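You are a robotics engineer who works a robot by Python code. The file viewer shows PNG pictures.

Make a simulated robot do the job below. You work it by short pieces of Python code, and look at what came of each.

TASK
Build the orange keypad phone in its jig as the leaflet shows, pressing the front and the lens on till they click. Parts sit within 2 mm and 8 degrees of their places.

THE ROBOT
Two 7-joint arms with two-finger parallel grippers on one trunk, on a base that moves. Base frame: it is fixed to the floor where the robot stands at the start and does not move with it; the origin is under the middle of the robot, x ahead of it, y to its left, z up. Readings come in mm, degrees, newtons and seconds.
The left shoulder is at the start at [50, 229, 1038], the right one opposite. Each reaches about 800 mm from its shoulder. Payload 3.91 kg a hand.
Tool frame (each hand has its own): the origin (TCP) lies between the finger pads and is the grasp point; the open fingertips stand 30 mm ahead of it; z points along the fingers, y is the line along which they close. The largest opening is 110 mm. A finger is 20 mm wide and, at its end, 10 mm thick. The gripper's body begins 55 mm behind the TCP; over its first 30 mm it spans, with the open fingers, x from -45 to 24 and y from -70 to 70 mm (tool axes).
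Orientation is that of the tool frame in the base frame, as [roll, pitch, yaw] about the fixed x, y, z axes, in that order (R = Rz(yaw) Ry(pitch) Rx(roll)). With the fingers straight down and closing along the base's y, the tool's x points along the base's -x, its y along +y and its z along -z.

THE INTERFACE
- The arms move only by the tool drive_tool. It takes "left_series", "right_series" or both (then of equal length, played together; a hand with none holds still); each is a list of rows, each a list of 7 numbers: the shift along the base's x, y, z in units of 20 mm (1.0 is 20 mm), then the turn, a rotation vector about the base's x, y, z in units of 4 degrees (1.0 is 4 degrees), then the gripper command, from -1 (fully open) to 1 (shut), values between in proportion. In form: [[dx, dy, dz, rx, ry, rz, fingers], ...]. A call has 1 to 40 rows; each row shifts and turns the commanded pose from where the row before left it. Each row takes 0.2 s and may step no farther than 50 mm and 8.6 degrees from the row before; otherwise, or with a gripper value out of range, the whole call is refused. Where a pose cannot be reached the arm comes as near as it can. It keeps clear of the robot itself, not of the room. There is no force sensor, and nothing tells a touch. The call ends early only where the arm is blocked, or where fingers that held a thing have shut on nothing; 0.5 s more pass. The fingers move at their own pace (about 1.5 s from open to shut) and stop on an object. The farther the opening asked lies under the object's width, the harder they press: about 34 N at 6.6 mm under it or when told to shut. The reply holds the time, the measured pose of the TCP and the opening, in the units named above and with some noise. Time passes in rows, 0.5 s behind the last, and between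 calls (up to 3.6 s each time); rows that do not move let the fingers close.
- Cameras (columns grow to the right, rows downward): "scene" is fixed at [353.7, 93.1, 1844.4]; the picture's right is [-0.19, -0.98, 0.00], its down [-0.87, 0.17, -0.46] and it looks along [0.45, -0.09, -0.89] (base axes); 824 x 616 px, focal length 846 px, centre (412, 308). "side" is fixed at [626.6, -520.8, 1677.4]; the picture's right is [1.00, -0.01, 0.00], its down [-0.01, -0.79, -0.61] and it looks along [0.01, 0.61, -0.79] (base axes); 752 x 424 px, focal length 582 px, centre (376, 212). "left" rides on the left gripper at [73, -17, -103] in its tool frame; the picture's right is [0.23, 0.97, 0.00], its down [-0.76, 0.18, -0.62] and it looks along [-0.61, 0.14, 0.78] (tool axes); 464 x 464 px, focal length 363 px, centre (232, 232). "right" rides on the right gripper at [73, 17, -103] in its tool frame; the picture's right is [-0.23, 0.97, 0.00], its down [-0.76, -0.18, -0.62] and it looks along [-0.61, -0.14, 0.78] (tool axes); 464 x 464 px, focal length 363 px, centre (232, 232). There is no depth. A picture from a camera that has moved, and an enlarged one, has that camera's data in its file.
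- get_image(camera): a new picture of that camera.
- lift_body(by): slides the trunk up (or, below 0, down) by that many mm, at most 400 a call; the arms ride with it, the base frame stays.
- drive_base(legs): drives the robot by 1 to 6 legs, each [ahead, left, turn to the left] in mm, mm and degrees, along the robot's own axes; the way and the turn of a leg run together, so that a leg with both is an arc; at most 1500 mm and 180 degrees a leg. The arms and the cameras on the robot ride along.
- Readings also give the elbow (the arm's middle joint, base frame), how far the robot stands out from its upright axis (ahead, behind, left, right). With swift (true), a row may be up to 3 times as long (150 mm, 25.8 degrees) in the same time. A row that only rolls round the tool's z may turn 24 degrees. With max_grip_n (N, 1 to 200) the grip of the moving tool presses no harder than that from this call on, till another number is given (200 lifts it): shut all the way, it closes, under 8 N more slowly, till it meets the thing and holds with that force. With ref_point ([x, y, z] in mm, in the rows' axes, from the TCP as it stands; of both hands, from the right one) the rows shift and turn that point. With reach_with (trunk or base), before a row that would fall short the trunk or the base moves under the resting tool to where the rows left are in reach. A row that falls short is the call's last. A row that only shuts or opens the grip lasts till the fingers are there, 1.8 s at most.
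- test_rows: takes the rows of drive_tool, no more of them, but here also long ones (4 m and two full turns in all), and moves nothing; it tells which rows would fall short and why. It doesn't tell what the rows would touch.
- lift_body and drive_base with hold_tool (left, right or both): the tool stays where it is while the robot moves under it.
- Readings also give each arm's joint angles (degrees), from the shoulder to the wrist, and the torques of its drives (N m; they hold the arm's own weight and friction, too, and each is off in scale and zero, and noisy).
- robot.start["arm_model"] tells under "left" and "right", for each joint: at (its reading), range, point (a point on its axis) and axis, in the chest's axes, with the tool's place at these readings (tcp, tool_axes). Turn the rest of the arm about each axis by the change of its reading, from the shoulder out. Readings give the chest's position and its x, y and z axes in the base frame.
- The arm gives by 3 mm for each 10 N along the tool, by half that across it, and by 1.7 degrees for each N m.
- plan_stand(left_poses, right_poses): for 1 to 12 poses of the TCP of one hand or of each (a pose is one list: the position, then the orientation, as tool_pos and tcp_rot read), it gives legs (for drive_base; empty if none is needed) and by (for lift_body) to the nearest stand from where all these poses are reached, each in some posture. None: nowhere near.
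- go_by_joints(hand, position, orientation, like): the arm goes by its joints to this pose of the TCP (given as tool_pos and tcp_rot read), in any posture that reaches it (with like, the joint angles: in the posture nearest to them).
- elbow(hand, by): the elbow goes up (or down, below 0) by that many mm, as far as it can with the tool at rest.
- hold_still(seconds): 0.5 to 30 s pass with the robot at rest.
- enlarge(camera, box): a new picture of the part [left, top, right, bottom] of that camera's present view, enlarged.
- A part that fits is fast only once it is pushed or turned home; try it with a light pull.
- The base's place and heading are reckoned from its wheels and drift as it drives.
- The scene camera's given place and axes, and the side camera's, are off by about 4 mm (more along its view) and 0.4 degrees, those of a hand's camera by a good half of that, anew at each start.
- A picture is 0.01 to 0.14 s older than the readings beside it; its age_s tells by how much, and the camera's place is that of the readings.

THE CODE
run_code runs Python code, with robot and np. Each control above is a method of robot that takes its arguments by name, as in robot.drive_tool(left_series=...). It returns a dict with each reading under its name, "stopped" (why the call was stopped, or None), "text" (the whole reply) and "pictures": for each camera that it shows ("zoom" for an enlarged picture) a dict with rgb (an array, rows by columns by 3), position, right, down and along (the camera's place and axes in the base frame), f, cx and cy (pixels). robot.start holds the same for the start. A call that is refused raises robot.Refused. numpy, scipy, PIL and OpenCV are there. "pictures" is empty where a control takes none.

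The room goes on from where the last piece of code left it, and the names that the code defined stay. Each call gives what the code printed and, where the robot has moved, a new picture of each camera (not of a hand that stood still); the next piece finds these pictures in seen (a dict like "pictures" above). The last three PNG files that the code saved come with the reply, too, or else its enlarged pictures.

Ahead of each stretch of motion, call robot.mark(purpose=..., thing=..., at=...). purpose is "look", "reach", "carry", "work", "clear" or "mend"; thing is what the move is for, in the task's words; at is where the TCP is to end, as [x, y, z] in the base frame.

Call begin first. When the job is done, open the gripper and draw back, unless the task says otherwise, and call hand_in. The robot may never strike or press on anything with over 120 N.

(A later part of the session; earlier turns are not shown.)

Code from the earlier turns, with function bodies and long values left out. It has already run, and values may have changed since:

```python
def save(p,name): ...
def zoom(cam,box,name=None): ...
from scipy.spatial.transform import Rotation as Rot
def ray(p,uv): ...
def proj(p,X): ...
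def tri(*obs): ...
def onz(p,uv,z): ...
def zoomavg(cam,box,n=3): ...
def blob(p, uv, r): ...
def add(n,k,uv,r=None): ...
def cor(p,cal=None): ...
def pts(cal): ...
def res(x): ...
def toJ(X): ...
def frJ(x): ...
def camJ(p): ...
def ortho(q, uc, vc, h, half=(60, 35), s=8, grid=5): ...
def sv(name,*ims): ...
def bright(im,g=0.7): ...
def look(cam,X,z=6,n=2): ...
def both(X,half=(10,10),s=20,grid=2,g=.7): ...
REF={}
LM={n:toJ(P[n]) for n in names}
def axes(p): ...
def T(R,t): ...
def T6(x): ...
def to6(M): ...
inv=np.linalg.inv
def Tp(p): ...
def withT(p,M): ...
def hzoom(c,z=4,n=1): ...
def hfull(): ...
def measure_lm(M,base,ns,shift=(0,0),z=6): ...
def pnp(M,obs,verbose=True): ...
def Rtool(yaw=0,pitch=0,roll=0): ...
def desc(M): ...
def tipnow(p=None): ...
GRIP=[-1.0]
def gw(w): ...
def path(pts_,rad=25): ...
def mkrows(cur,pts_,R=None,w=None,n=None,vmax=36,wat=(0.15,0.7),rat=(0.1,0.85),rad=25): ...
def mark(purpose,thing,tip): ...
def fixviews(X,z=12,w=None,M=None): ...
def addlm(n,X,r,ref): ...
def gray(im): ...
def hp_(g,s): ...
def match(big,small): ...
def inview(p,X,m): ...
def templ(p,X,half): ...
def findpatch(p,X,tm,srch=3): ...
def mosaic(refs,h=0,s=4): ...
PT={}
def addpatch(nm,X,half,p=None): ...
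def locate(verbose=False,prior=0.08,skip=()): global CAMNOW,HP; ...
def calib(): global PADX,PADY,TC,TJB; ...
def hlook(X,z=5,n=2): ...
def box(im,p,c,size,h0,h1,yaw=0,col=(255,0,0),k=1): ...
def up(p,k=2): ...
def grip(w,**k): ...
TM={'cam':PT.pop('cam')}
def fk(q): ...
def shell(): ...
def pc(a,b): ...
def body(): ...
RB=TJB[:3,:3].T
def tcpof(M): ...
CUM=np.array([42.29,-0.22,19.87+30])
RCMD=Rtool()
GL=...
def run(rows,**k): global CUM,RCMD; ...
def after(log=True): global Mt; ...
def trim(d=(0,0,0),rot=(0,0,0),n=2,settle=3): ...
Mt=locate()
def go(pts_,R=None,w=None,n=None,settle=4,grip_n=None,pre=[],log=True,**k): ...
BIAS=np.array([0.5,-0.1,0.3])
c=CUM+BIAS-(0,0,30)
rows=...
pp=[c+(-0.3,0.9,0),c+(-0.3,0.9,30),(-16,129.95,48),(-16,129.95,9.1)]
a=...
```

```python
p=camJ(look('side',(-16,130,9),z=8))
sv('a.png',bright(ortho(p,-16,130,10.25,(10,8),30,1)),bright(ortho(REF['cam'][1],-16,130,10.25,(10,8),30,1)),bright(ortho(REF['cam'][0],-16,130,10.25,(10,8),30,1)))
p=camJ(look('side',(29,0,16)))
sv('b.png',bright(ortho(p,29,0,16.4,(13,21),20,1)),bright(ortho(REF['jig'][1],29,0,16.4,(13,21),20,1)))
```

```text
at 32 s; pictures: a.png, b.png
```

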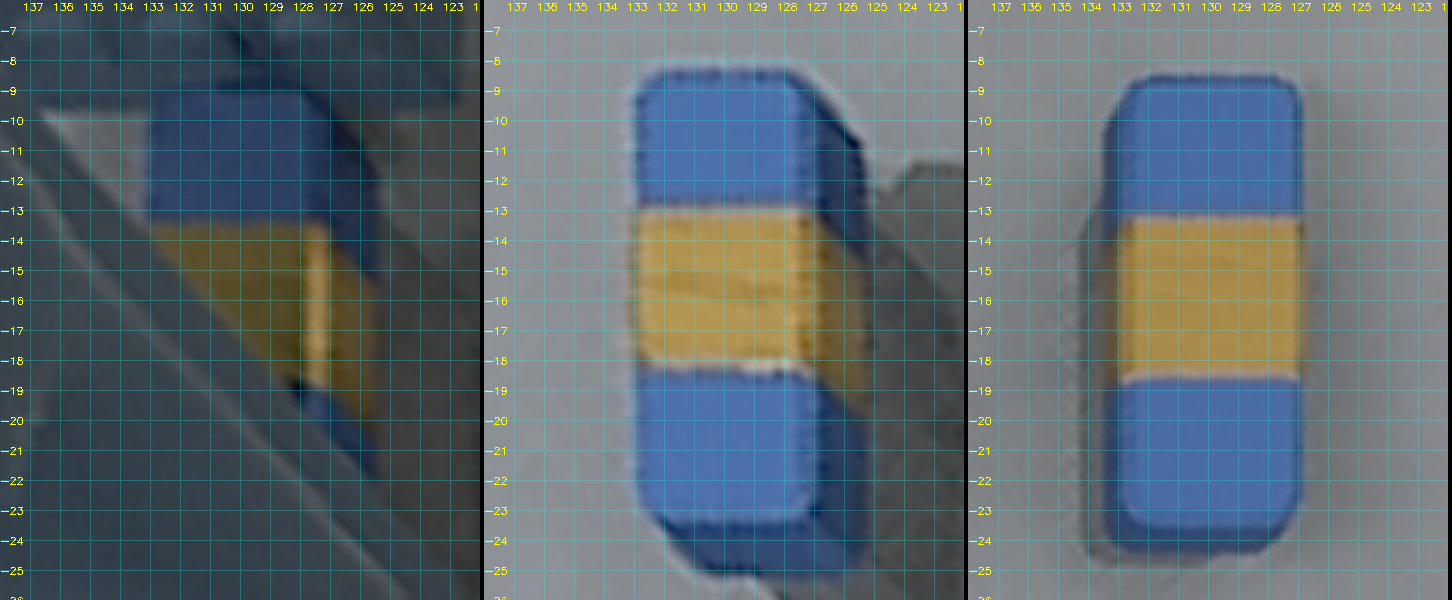

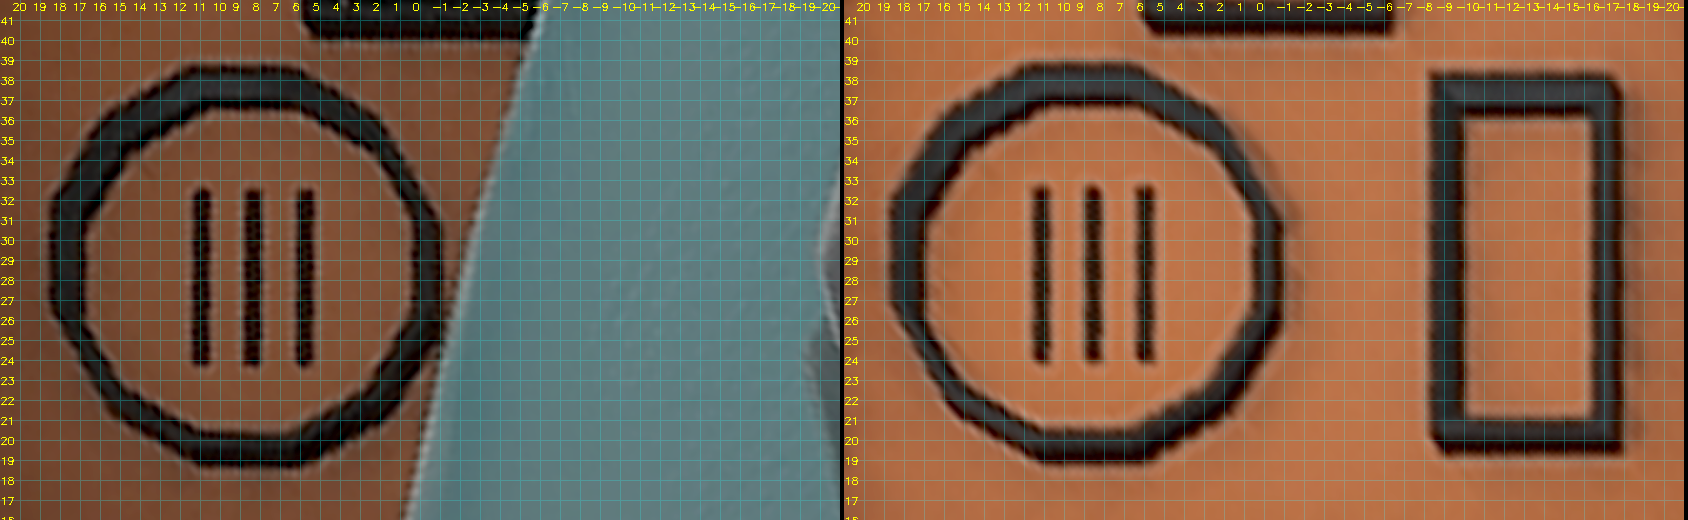

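```python
CELL=np.array([0.06,0.1,0.62]);BB=np.array([0.75,-0.75,0.45])
def snap(cumJ):
    b=RB@cumJ;return RB.T@(np.round(b-CELL)+CELL)
def go(pts_,R=None,w=None,n=None,settle=3,grip_n=None,pre=[],log=True,**k):
    R=RCMD if R is None else R
    off=R@[0,0,-30]-RB.T@BB
    g0=GRIP[0]
    if pre:GRIP[0]=pre[-1][6]
    P_=[np.array(p,float)+off for p in pts_];d=snap(P_[-1])-P_[-1];P_[-1]+=d
    if len(P_)>1:P_[-2]+=d
    rows=pre+mkrows(T(RCMD,CUM),P_,R,w,n,**k);GRIP[0]=g0
    rows+=[[0]*6+[rows[-1][6]]]*settle
    r=run(rows,**({'max_grip_n':grip_n} if grip_n else {}));after(log)
    print('   miss',Mt[:3,3]-pts_[-1],'snap',d);return r
def after(log=True):
    global Mt
    Mt=locate()
    if log:GL.append((CUM.copy(),tcpof(Mt)))
    print('   cumB',RB@CUM,'act-cell',RB@(tcpof(Mt)-snap(CUM)),'rot errB',RB@np.degrees(Rot.from_matrix(Mt[:3,:3]@RCMD.T).as_rotvec()))
mark('carry','vibrator',(28.75,-9.7,20.1))
c=Mt[:3,3]
r=go([c+(0,0,36),(28.75,-9.55,46),(28.75,-9.55,20.1)],rad=20,n=14)
a=hlook((29,-13,19),4);sv('b.png',up(a,1.5),bright(ortho(a,29,-13,Mt[2,3]+2.0,(11,9),30,1)),bright(ortho(a,29,-13,16.8,(11,9),30,1)))
ps,ims=fixviews((29,-13,17));sv('a.png',*ims)
```

```text
t 35.2 rows 17 stopped None w 14.8 q [103.5, 39.8, -107.2, 100.6, -81.5, 80.2, -31.2] tq [13.94, -0.45, 5.59, -0.46, -0.08, -0.1, -0.03]
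tip [ 29.92  -8.72  19.74   0.07  -0.35 -89.94] n 4 max res 0.7 drot [ 0.01  0.12 -0.04] 
   cumB [27.06 13.1  49.62] act-cell [0.86 0.54 0.11] rot errB [-0.21 -0.29  0.06]
   miss [ 1.17  0.83 -0.36] snap [ 0.18  0.13 -0.03]
at 35 s; pictures: scene, right, side, b.png, a.png
```

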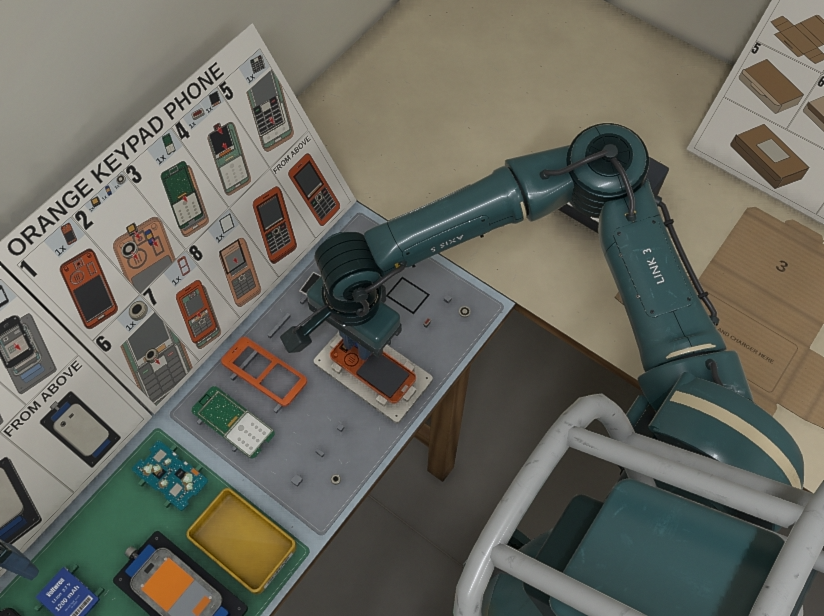

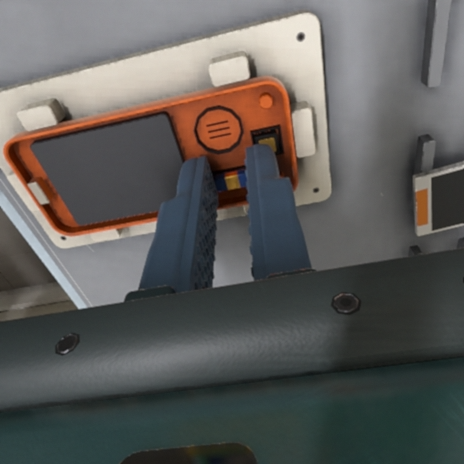

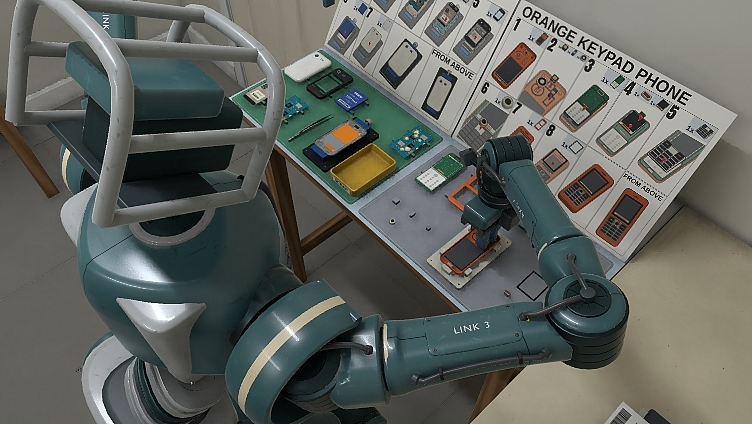

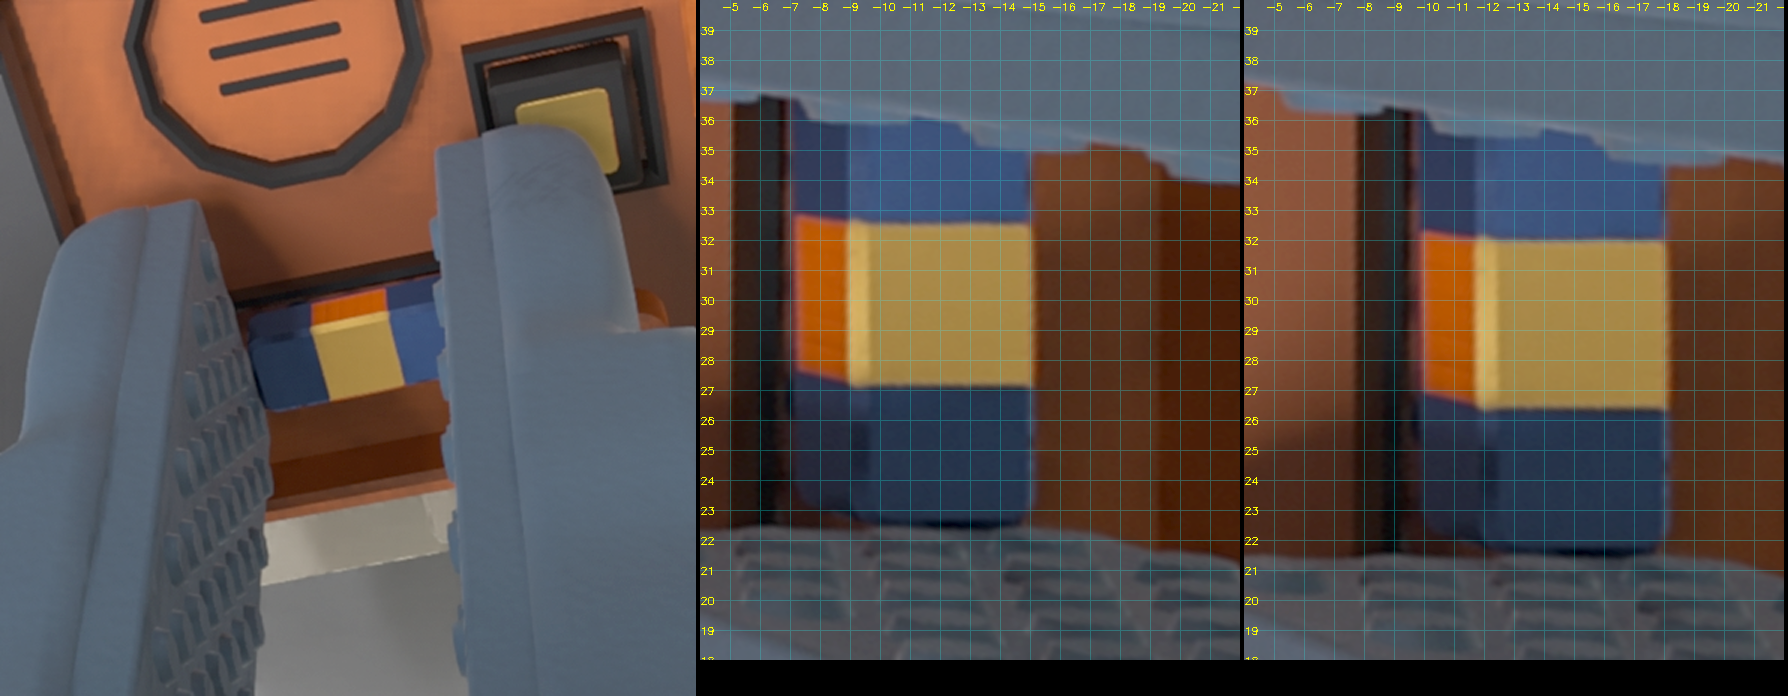

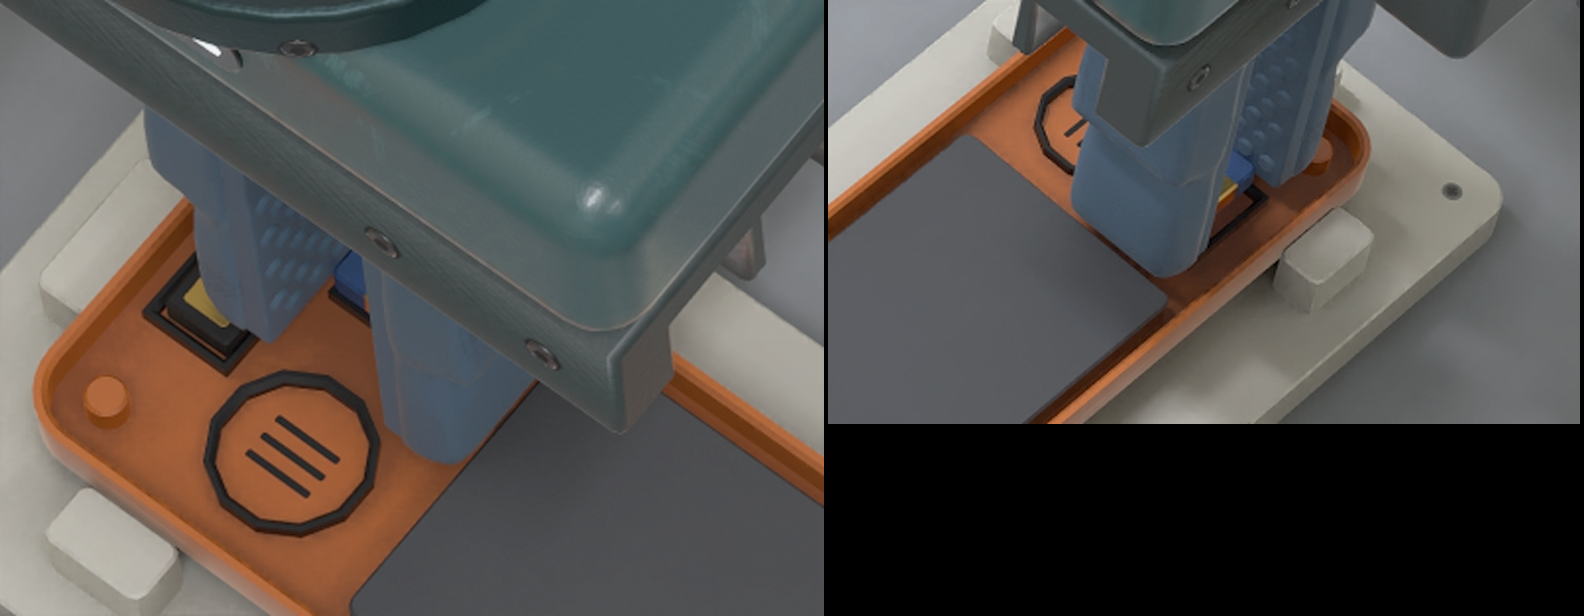

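```python
def trimB(d=(0,0,0),rot=(0,0,0),n=1,settle=3):trim(RB.T@np.array(d,float),RB.T@np.array(rot,float),n,settle)
trimB((0,-2,1),(0.5,0,0),n=2);shell()
a=hlook((29,-13,19),4);p=camJ(look('side',(29,-13,19),z=8));sv('b.png',bright(ortho(a,29,-13,Mt[2,3]+2.0,(11,9),30,1)),bright(ortho(p,29,-13,Mt[2,3]+2.0,(11,9),30,1)),bright(ortho(a,29,-13,16.8,(11,9),30,1)))
```

```text
t 36.3 rows 5 stopped None w 14.8 q [103.5, 40.7, -107.1, 101.3, -81.4, 79.7, -31.3] tq [13.59, -0.4, 5.53, -0.33, -0.04, -0.08, -0.07]
tip [ 28.08 -10.12  20.02   0.18   0.4  -89.94] n 4 max res 0.5 drot [ 0.    0.12 -0.12] 
   cumB [27.06 11.1  50.62] act-cell [ 0.65 -0.07 -0.6 ] rot errB [-0.08  0.13  0.06]
   grille [-0.16 -0.17] 1.0   batL [-0.11 -0.01] 0.93   batBL [-0.05  0.32] 0.99   batBR [-0.32  0.3 ] 0.98   usb [-0.2  0.5] 0.97
at 36 s; pictures: scene, side, b.png
```

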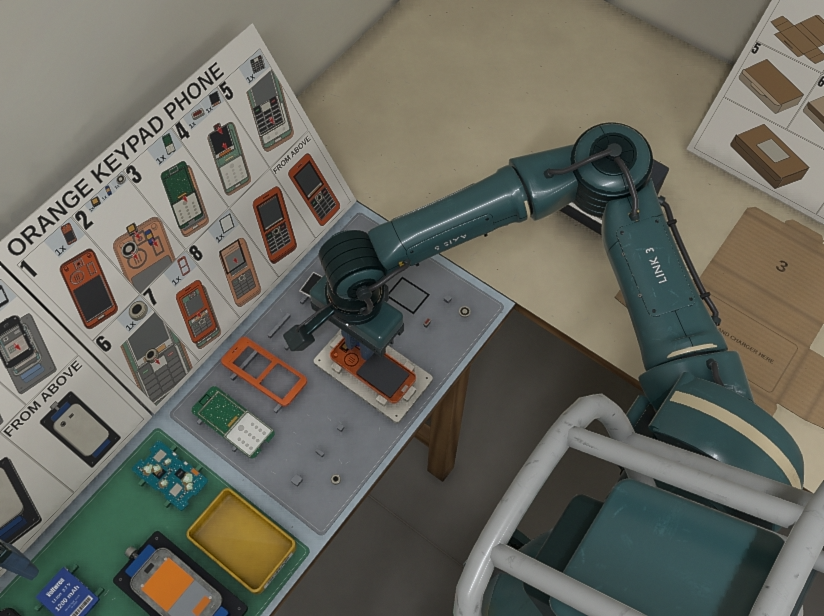

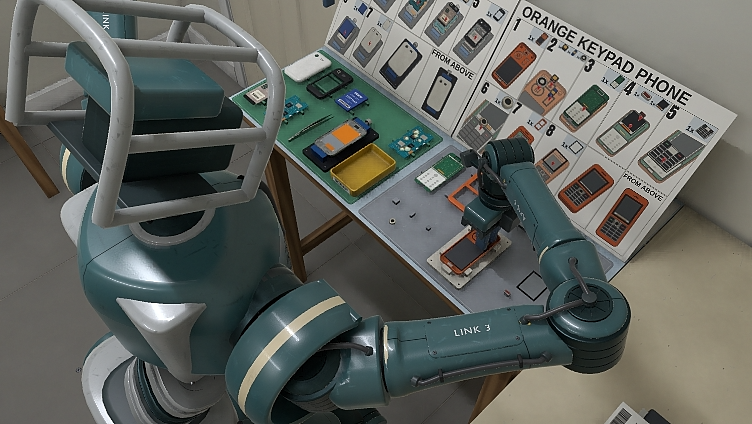

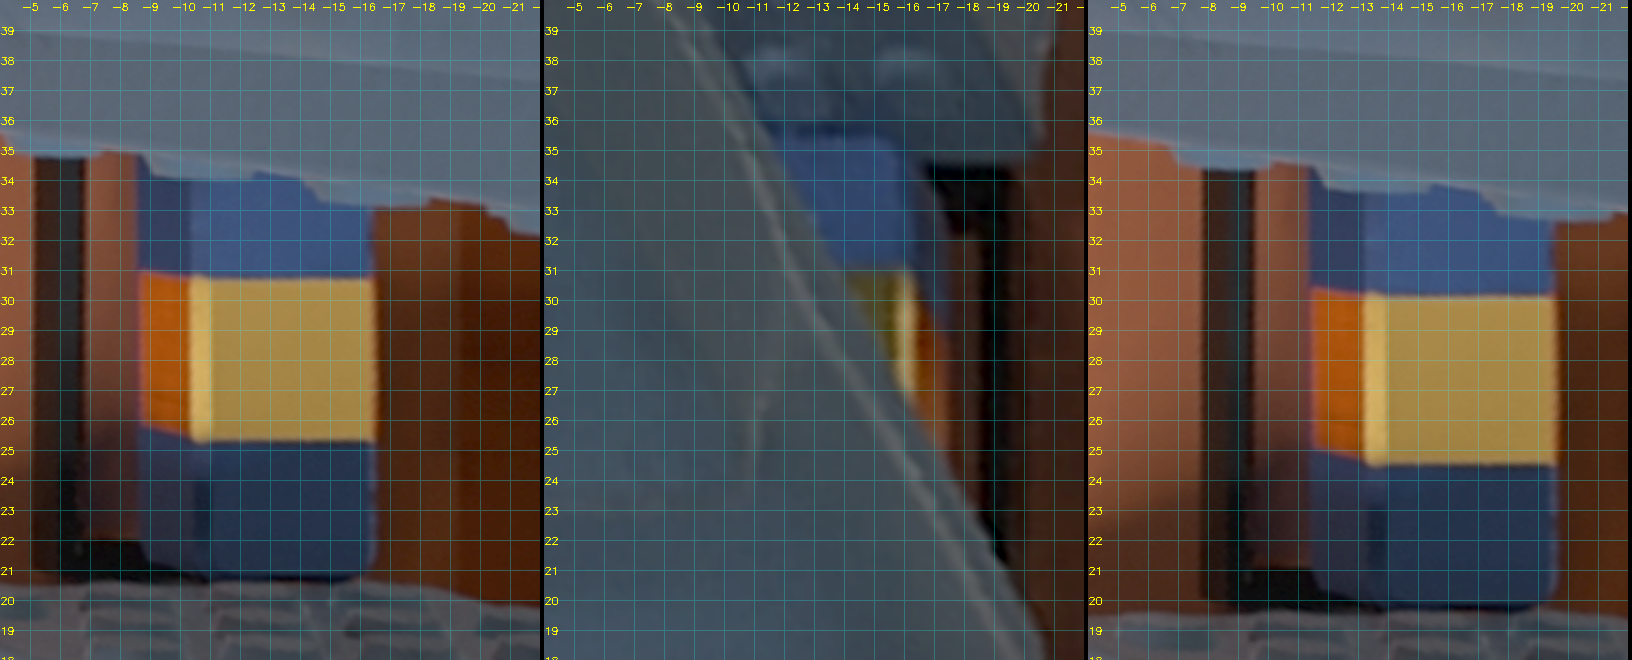

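```python
trimB((0.3,0.6,0),n=1)
print('part err',(Mt@[-3.3,0,0,1])[:2]-(28.68,-13.17))
```

```text
t 37.2 rows 4 stopped None w 14.8 q [103.4, 40.5, -107.0, 101.0, -81.4, 79.7, -31.4] tq [13.36, -0.64, 5.14, -0.35, -0.09, -0.14, -0.04]
tip [ 28.95  -9.46  19.97   0.16   0.3  -89.94] n 4 max res 0.8 drot [ 0.02  0.05 -0.01] 
   cumB [27.36 11.7  50.62] act-cell [ 0.84  0.06 -0.65] rot errB [-0.17  0.08  0.06]
part err [0.28 0.41]
at 37 s; pictures: scene, side, 605_zoom.png, 606_zoom.png, 607_zoom.png
```

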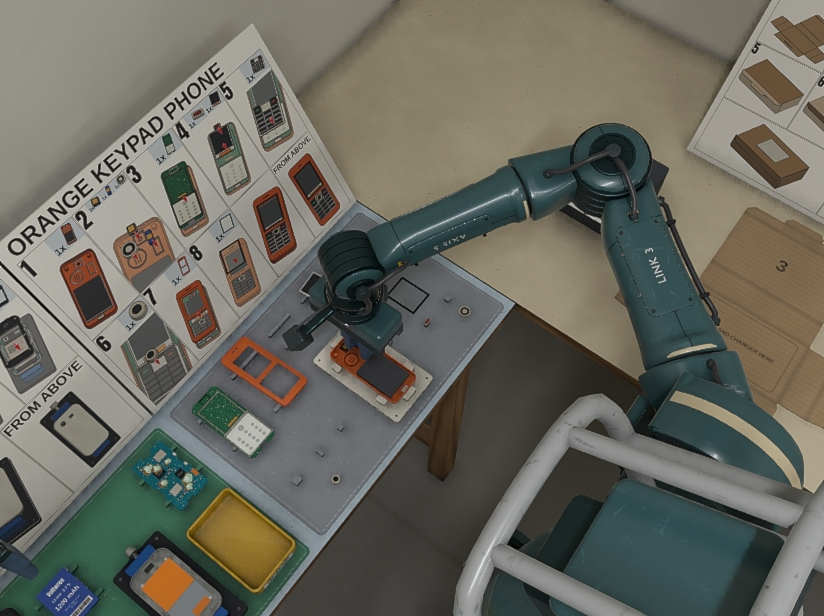

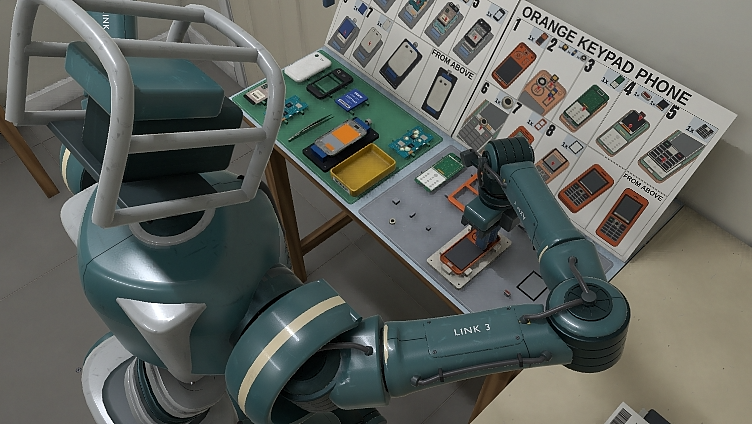

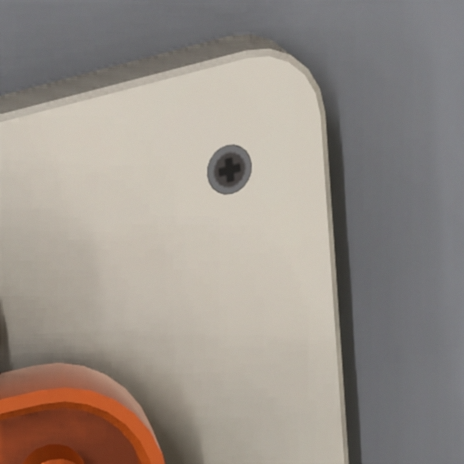

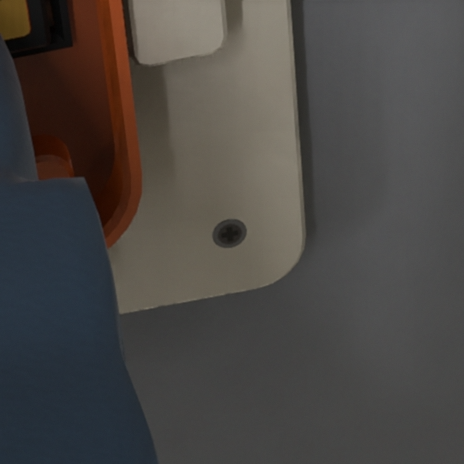

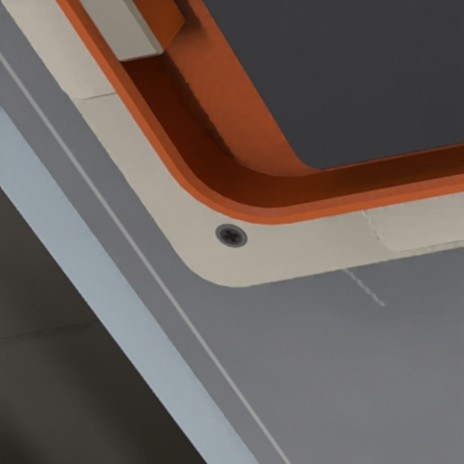

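```python
trimB((-0.3,0.3,0),(-0.5,0,0),n=1)
print('part err',(Mt@[-3.3,0,0,1])[:2]-(28.68,-13.17))
```

```text
t 38.1 rows 4 stopped None w 14.8 q [103.5, 40.3, -107.1, 101.0, -81.4, 80.1, -31.3] tq [13.33, -0.28, 5.69, 0.01, -0.06, -0.13, -0.07]
tip [ 28.8   -9.84  20.37   0.11   0.03 -89.95] n 4 max res 0.6 drot [0.01 0.06 0.02] 
   cumB [27.06 12.   50.62] act-cell [ 0.9  -0.2  -0.25] rot errB [ 0.09 -0.06  0.05]
part err [0.12 0.03]
at 38 s; pictures: scene, side, 614_zoom.png, 615_zoom.png, 616_zoom.png
```

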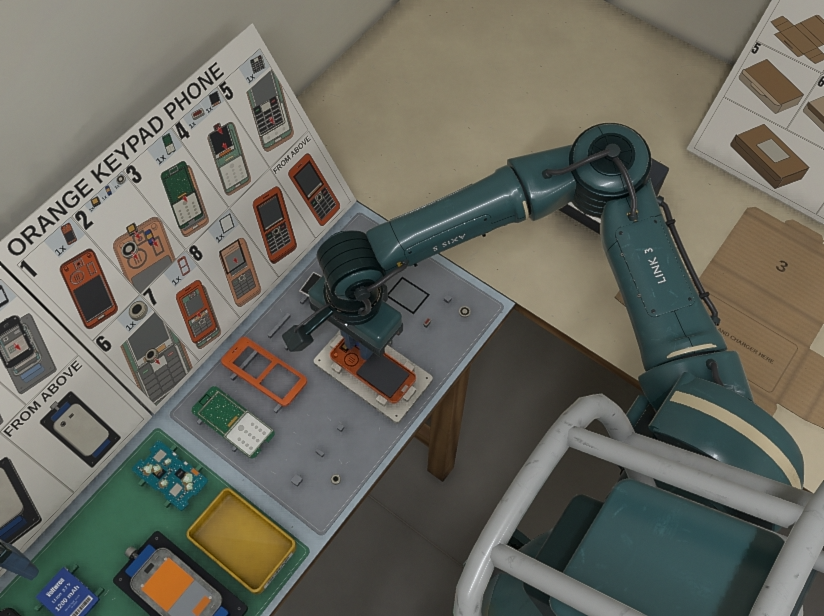

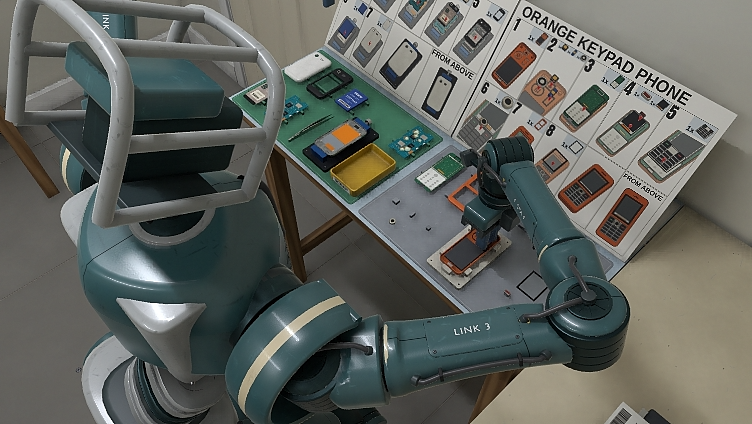

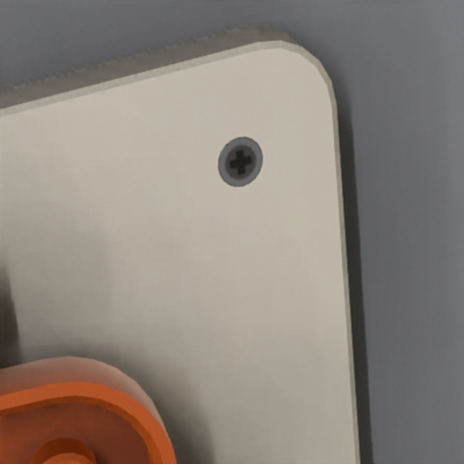

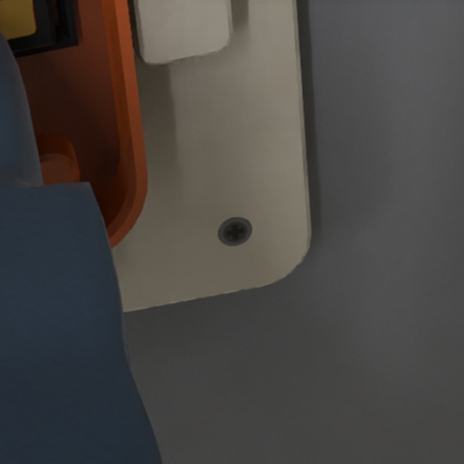

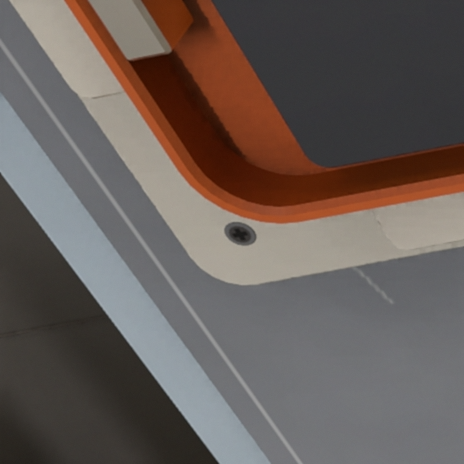

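```python
mark('clear','vibrator',Mt[:3,3])
grip(21);after()
a=hlook((29,-13,19),4);p=camJ(look('side',(29,-13,19),z=8));sv('b.png',up(a,1.5),bright(ortho(a,29,-13,18.8,(11,9),30,1)),bright(ortho(p,29,-13,18.8,(11,9),30,1)))
```

```text
t 38.7 rows 1 stopped None w 20.9 q [103.5, 40.3, -107.1, 101.0, -81.4, 80.1, -31.3] tq [13.7, -0.8, 5.22, -0.45, -0.06, -0.14, -0.1]
tip [ 28.75  -9.64  20.36   0.1    0.03 -89.93] n 4 max res 0.6 drot [ 0.01  0.07 -0.  ] 
   cumB [27.06 12.   50.62] act-cell [ 0.74 -0.08 -0.27] rot errB [ 0.09 -0.05  0.07]
at 39 s; pictures: scene, right, side, b.png
```

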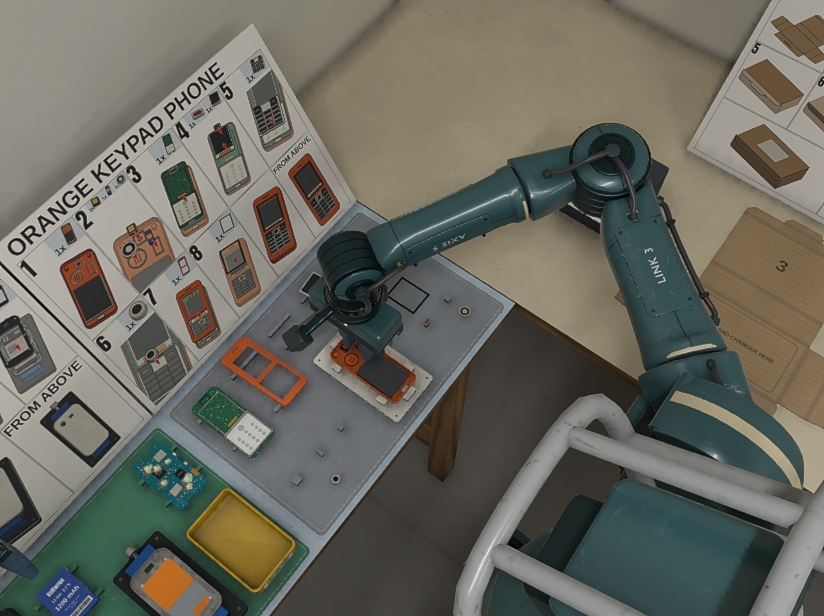

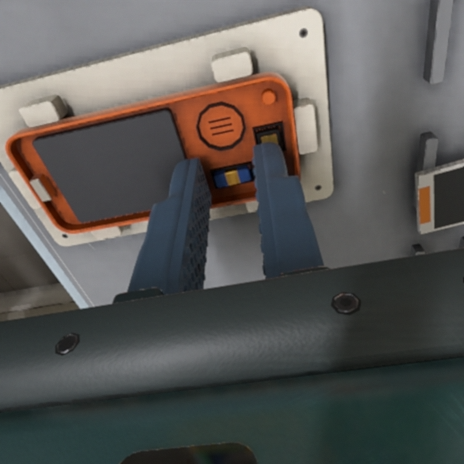

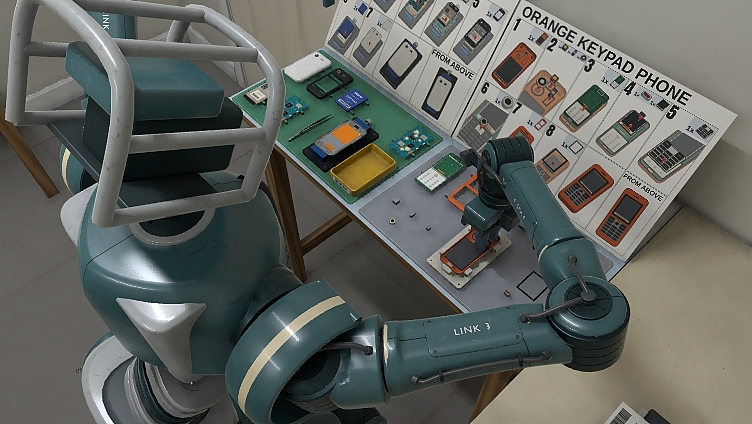

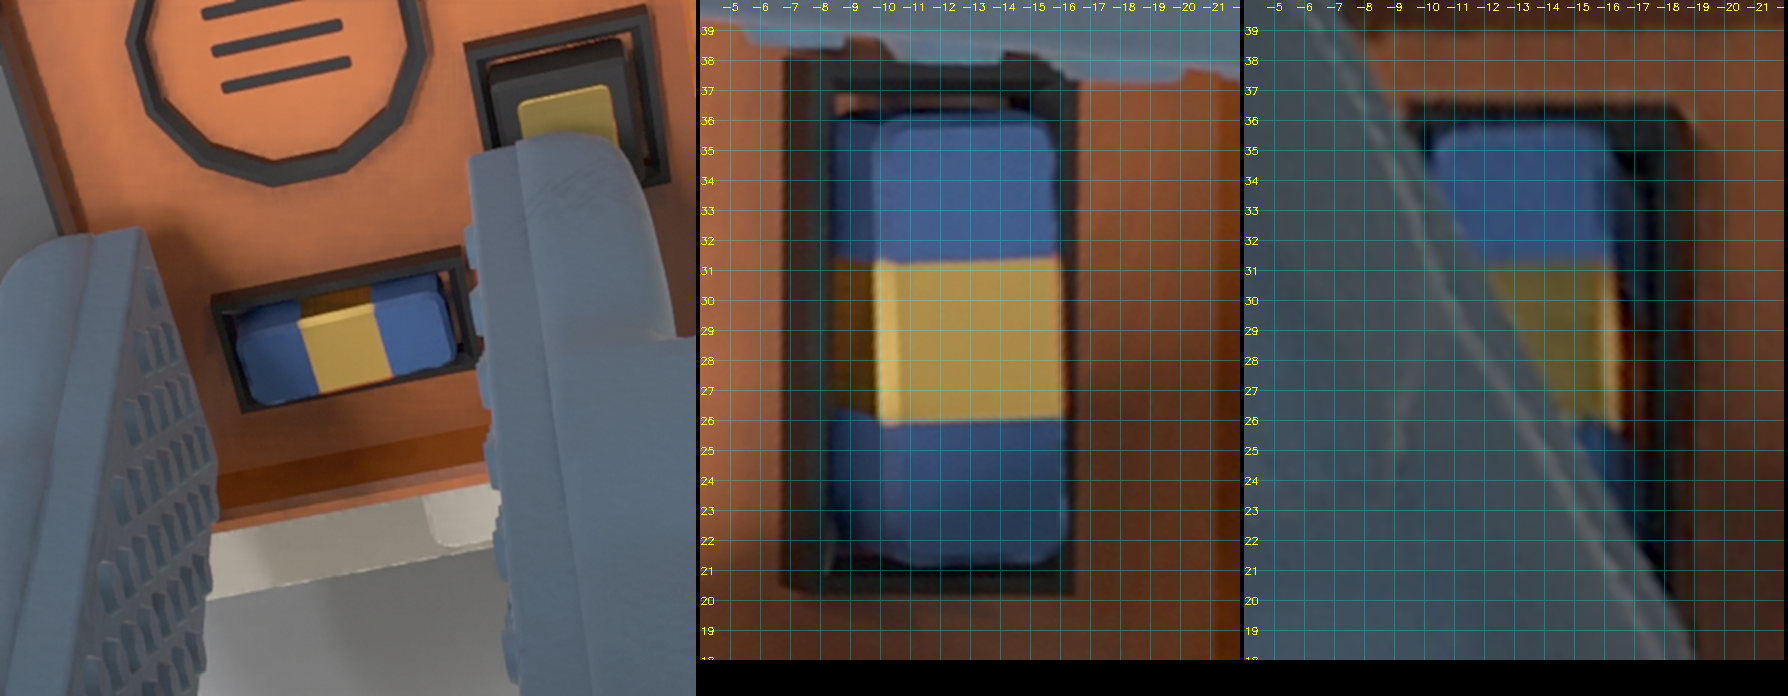

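```python
BB=np.array([0.8,0.2,0.1])
mark('reach','loudspeaker',(-46.3,-146.4,1.8))
c=Mt[:3,3]
r=go([c+(0,0,26),(-46.3,-146.4,42),(-46.3,-146.4,1.9)],w=24,rad=22,n=14,wat=(.2,.5))
a=hlook((-46.3,-146.4,2),4);ps,ims=fixviews((-46.3,-146.4,2));sv('b.png',up(a,1.5),ims[0])
```

```text
t 42.2 rows 17 stopped None w 23.8 q [105.5, 69.9, -110.7, 117.8, -88.3, 82.1, -42.8] tq [9.37, -1.16, 5.15, 0.61, -0.05, -0.14, -0.05]
tip [ -46.07 -148.56    0.39    0.38   -0.04  -90.4 ] n 2 max res 0.6 drot [-0.02 -0.03  0.38] 
   cumB [  63.06 -139.9    31.62] act-cell [ 1.86 -1.49 -1.21] rot errB [ 0.22 -0.32 -0.4 ]
   miss [ 0.23 -2.16 -1.51] snap [ 0.37 -0.18 -0.2 ]
at 42 s; pictures: scene, right, side, b.png
```

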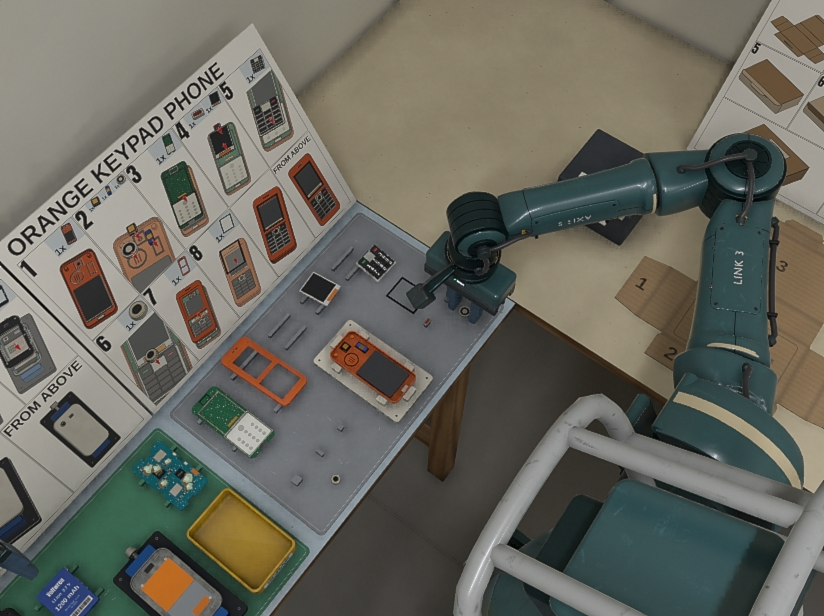

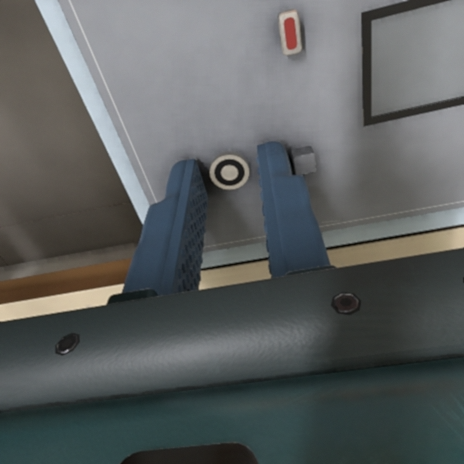

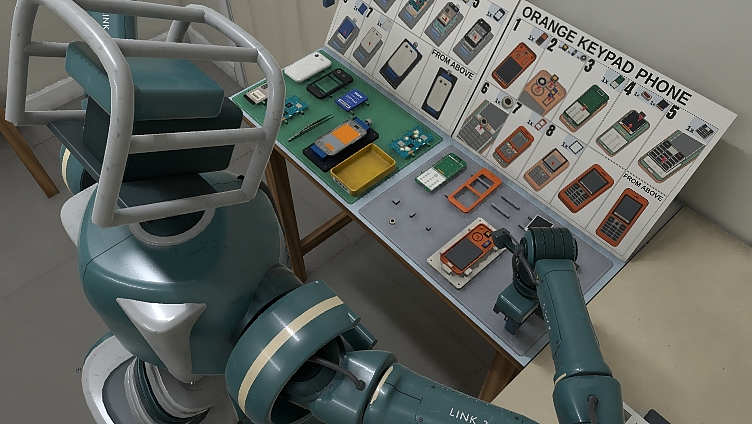

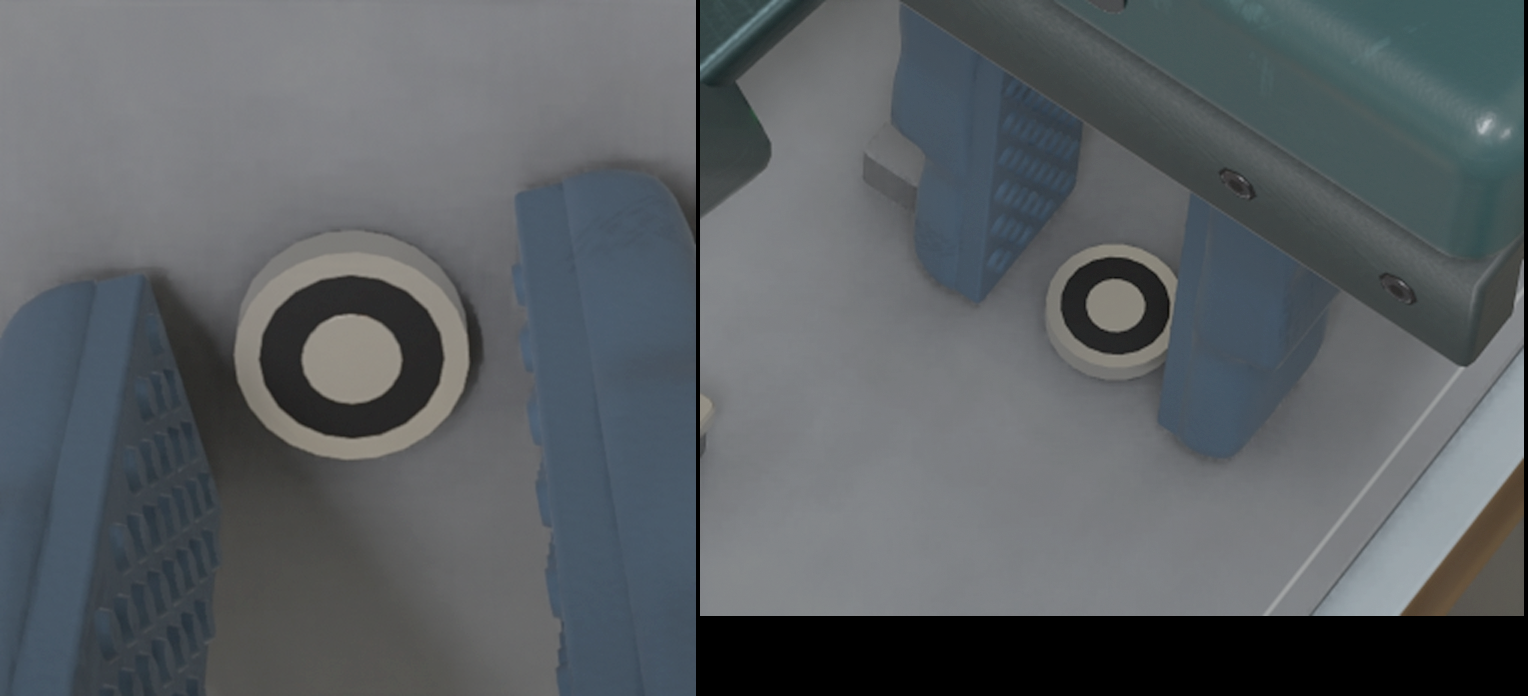

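```python
def addtri(nm,X,half,ref):
    X=np.array(X,float);tm=templ(ref[0],X,half);uv,c=findpatch(ref[1],X,tm,2);Y,e=tri((ref[0],proj(ref[0],X)),(ref[1],uv));print(nm,Y,round(e,2),round(c,2));addpatch(nm,Y,half,ref[0])
addlm('ear',(-16.1,-99.9,10.3),5.5,REF['spk'])
addtri('ear',(-16.1,-99.9,10.3),(2,5),REF['spk'])
for nm,X in dict(l_bl=(11.6,-104.3,1),l_br=(11.8,-136,1),l_tl=(53.7,-104,1),l_tr=(54,-135.8,1)).items():addtri(nm,X,(2,2),REF['lens'])
Mt=locate(True);Mt=locate(True,prior=1)
ps,ims=fixviews((-46.3,-146.4,2),w=24.3,M=Mt);sv('b.png',ims[0])
```

```text
ear [ -16.43 -100.09    7.93] 1.1497740612694083
ear [ -16.03 -100.      9.98] 0.02 0.97
l_bl [  11.68 -104.38    0.77] 0.02 0.98
l_br [  11.96 -136.19    0.55] 0.02 0.98
l_tl [  53.75 -104.11    0.55] 0.11 0.96
l_tr [  54.05 -135.93    0.51] 0.13 0.95
tip [ -45.78 -147.2     2.8     0.21   -0.02  -89.91] n 4 max res 2.3 drot [-0.03  0.14 -0.11] {'spk': 0.7, 'ear': 0.1, 'l_bl': 0.9, 'l_br': 2.3}
tip [ -45.74 -147.27    2.72    0.3    -0.26  -89.89] n 4 max res 1.7 drot [-0.25  0.26 -0.03] {'spk': 0.2, 'ear': 0.2, 'l_bl': 1.3, 'l_br': 1.7}
at 42 s; pictures: b.png
```

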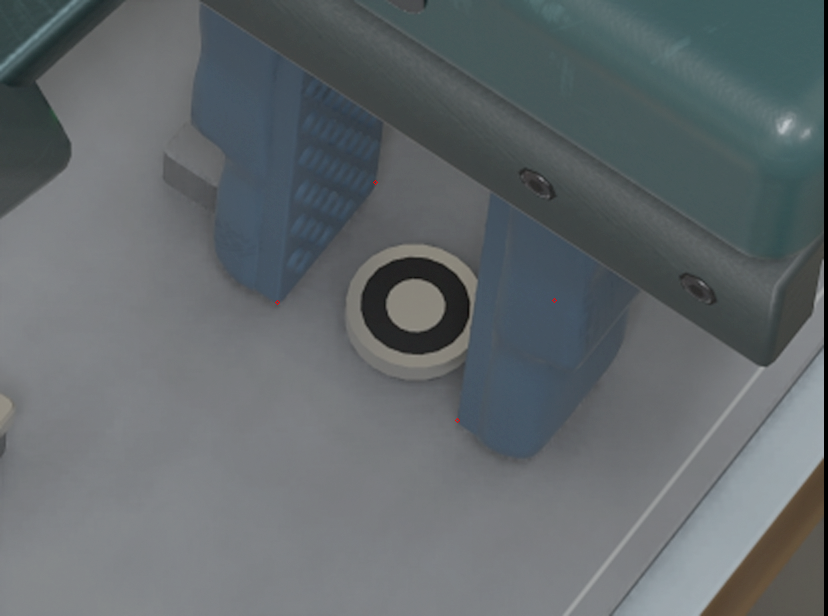

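```python
PT.pop('c_br')
trimB((0,0,-1),settle=2)
if 1.2<Mt[2,3]<2.2:
    Mg=Mt.copy();grip(0);TM['spk']=PT.pop('spk');after()
    a=hlook((-46.3,-146.4,3),4);p=camJ(look('scene',(-46.3,-146.4,3)))
    ob=[(q,findpatch(q,LM['spk'],TM['spk'],2)[0]) for q in (a,p)];X,e=tri(*ob);print(X,e,inv(Mt)@np.r_[X,1])
    sv('b.png',up(a,1.5))
```

```text
t 42.9 rows 3 stopped None w 23.8 q [105.3, 69.9, -110.7, 117.8, -88.4, 81.9, -42.7] tq [9.49, -2.27, 5.07, 0.53, -0.04, -0.11, -0.07]
tip [ -45.86 -147.28    1.69    0.15   -0.09  -89.94] n 4 max res 2.7 drot [-0.    0.03 -0.01] 
   cumB [  63.06 -139.9    30.62] act-cell [ 1.23 -0.29  1.09] rot errB [ 0.03 -0.17  0.06]
t 44.1 rows 1 stopped None w 15.6 q [105.3, 69.9, -110.7, 117.8, -88.4, 81.9, -42.7] tq [9.64, -1.77, 5.31, -0.03, -0.08, -0.11, -0.07]
tip [ -45.83 -147.28    1.62    0.14   -0.03  -89.9 ] n 3 max res 0.4 drot [ 0.05  0.05 -0.05] 
   cumB [  63.06 -139.9    30.62] act-cell [ 1.28 -0.29  1.02] rot errB [ 0.07 -0.13  0.1 ]
[ -45.97 -146.34    3.86] 0.044541063341268276 [ 0.94 -0.13 -2.24  1.  ]
at 44 s; pictures: scene, right, side, b.png
```

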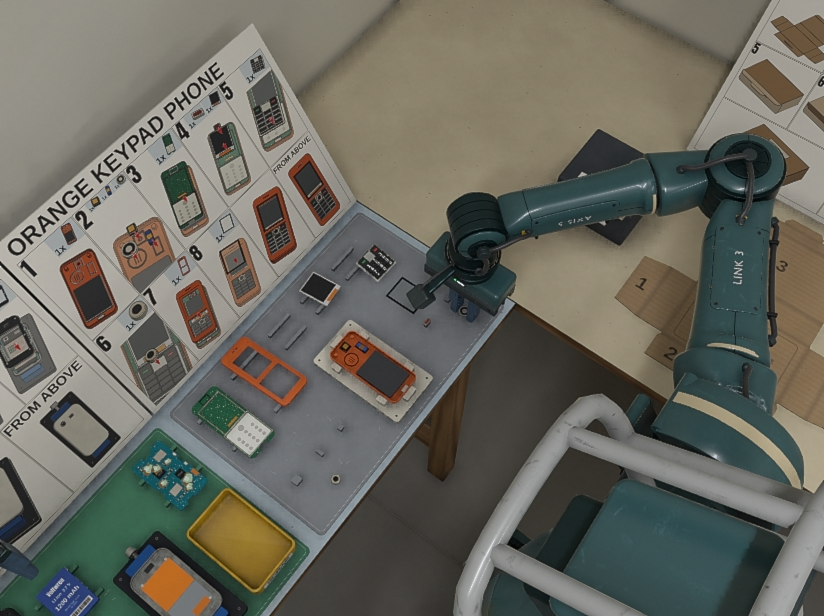

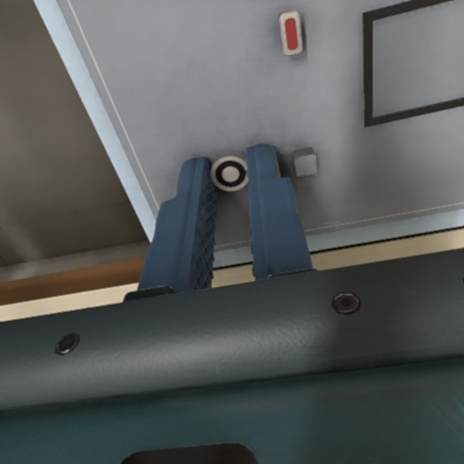

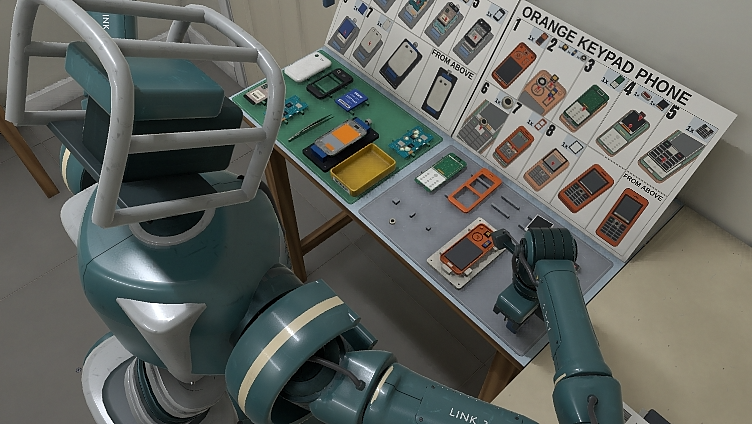

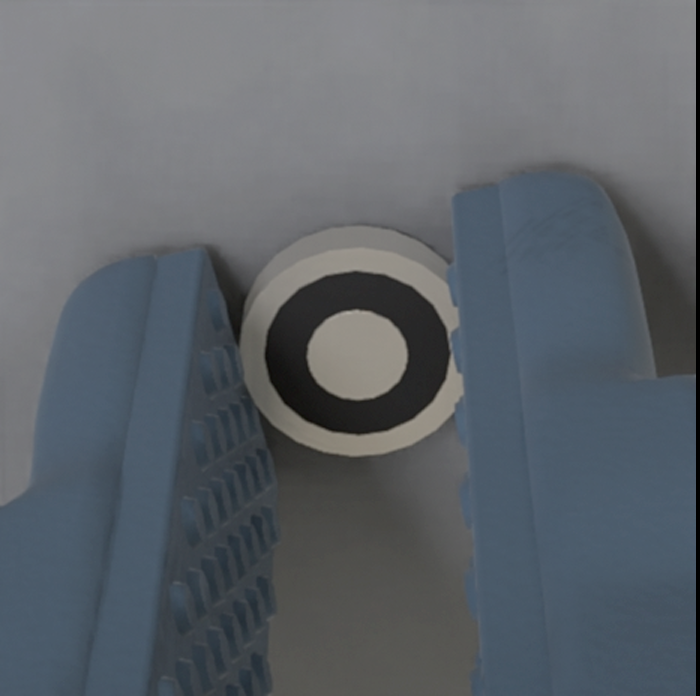

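```python
BB=np.array([0.85,0.1,-0.1]);SPO=np.array([0.94,-0.13,-2.24,1])
mark('carry','loudspeaker',(29,7.8,20.3))
c=Mt[:3,3]
r=go([c+(0,0,42),(29,7.8,48),(29,7.8,20.3)],rad=22,n=15)
def spkcheck():
    X0=(Mt@SPO)[:3];a=hlook(X0,4);p=camJ(look('scene',X0));q=camJ(look('side',X0))
    ob=[(k,)+findpatch(k,X0,TM['spk'],2) for k in (a,p,q)];print([round(o[2],2) for o in ob]);ob=[o[:2] for o in ob if o[2]>.9]
    print('model',X0,'hand',onz(ob[0][0],ob[0][1],X0[2]),'tri',tri(*ob) if len(ob)>1 else '')
    sv('b.png',up(a,1.2),bright(ortho(a,29,9,16.7,(12,12),23,1)),bright(ortho(p,29,9,X0[2],(12,12),23,1)))
spkcheck()
```

```text
t 47.8 rows 18 stopped None w 15.6 q [103.5, 37.6, -106.8, 100.5, -81.0, 79.9, -29.2] tq [14.15, 0.0, 5.64, -0.59, 0.01, -0.11, -0.05]
tip [ 28.04   8.19  21.07   0.18  -0.04 -89.95] n 4 max res 0.6 drot [ 0.02  0.12 -0.01] 
   cumB [15.06 25.1  50.62] act-cell [ 0.24 -0.3   0.44] rot errB [ 0.09 -0.16  0.05]
   miss [-0.96  0.39  0.77] snap [-0.33  0.3   0.22]
[0.99, 0.59, 0.21]
model [27.9   9.13 23.31] hand [27.91  9.07 23.31] tri
at 48 s; pictures: scene, right, side, b.png
```

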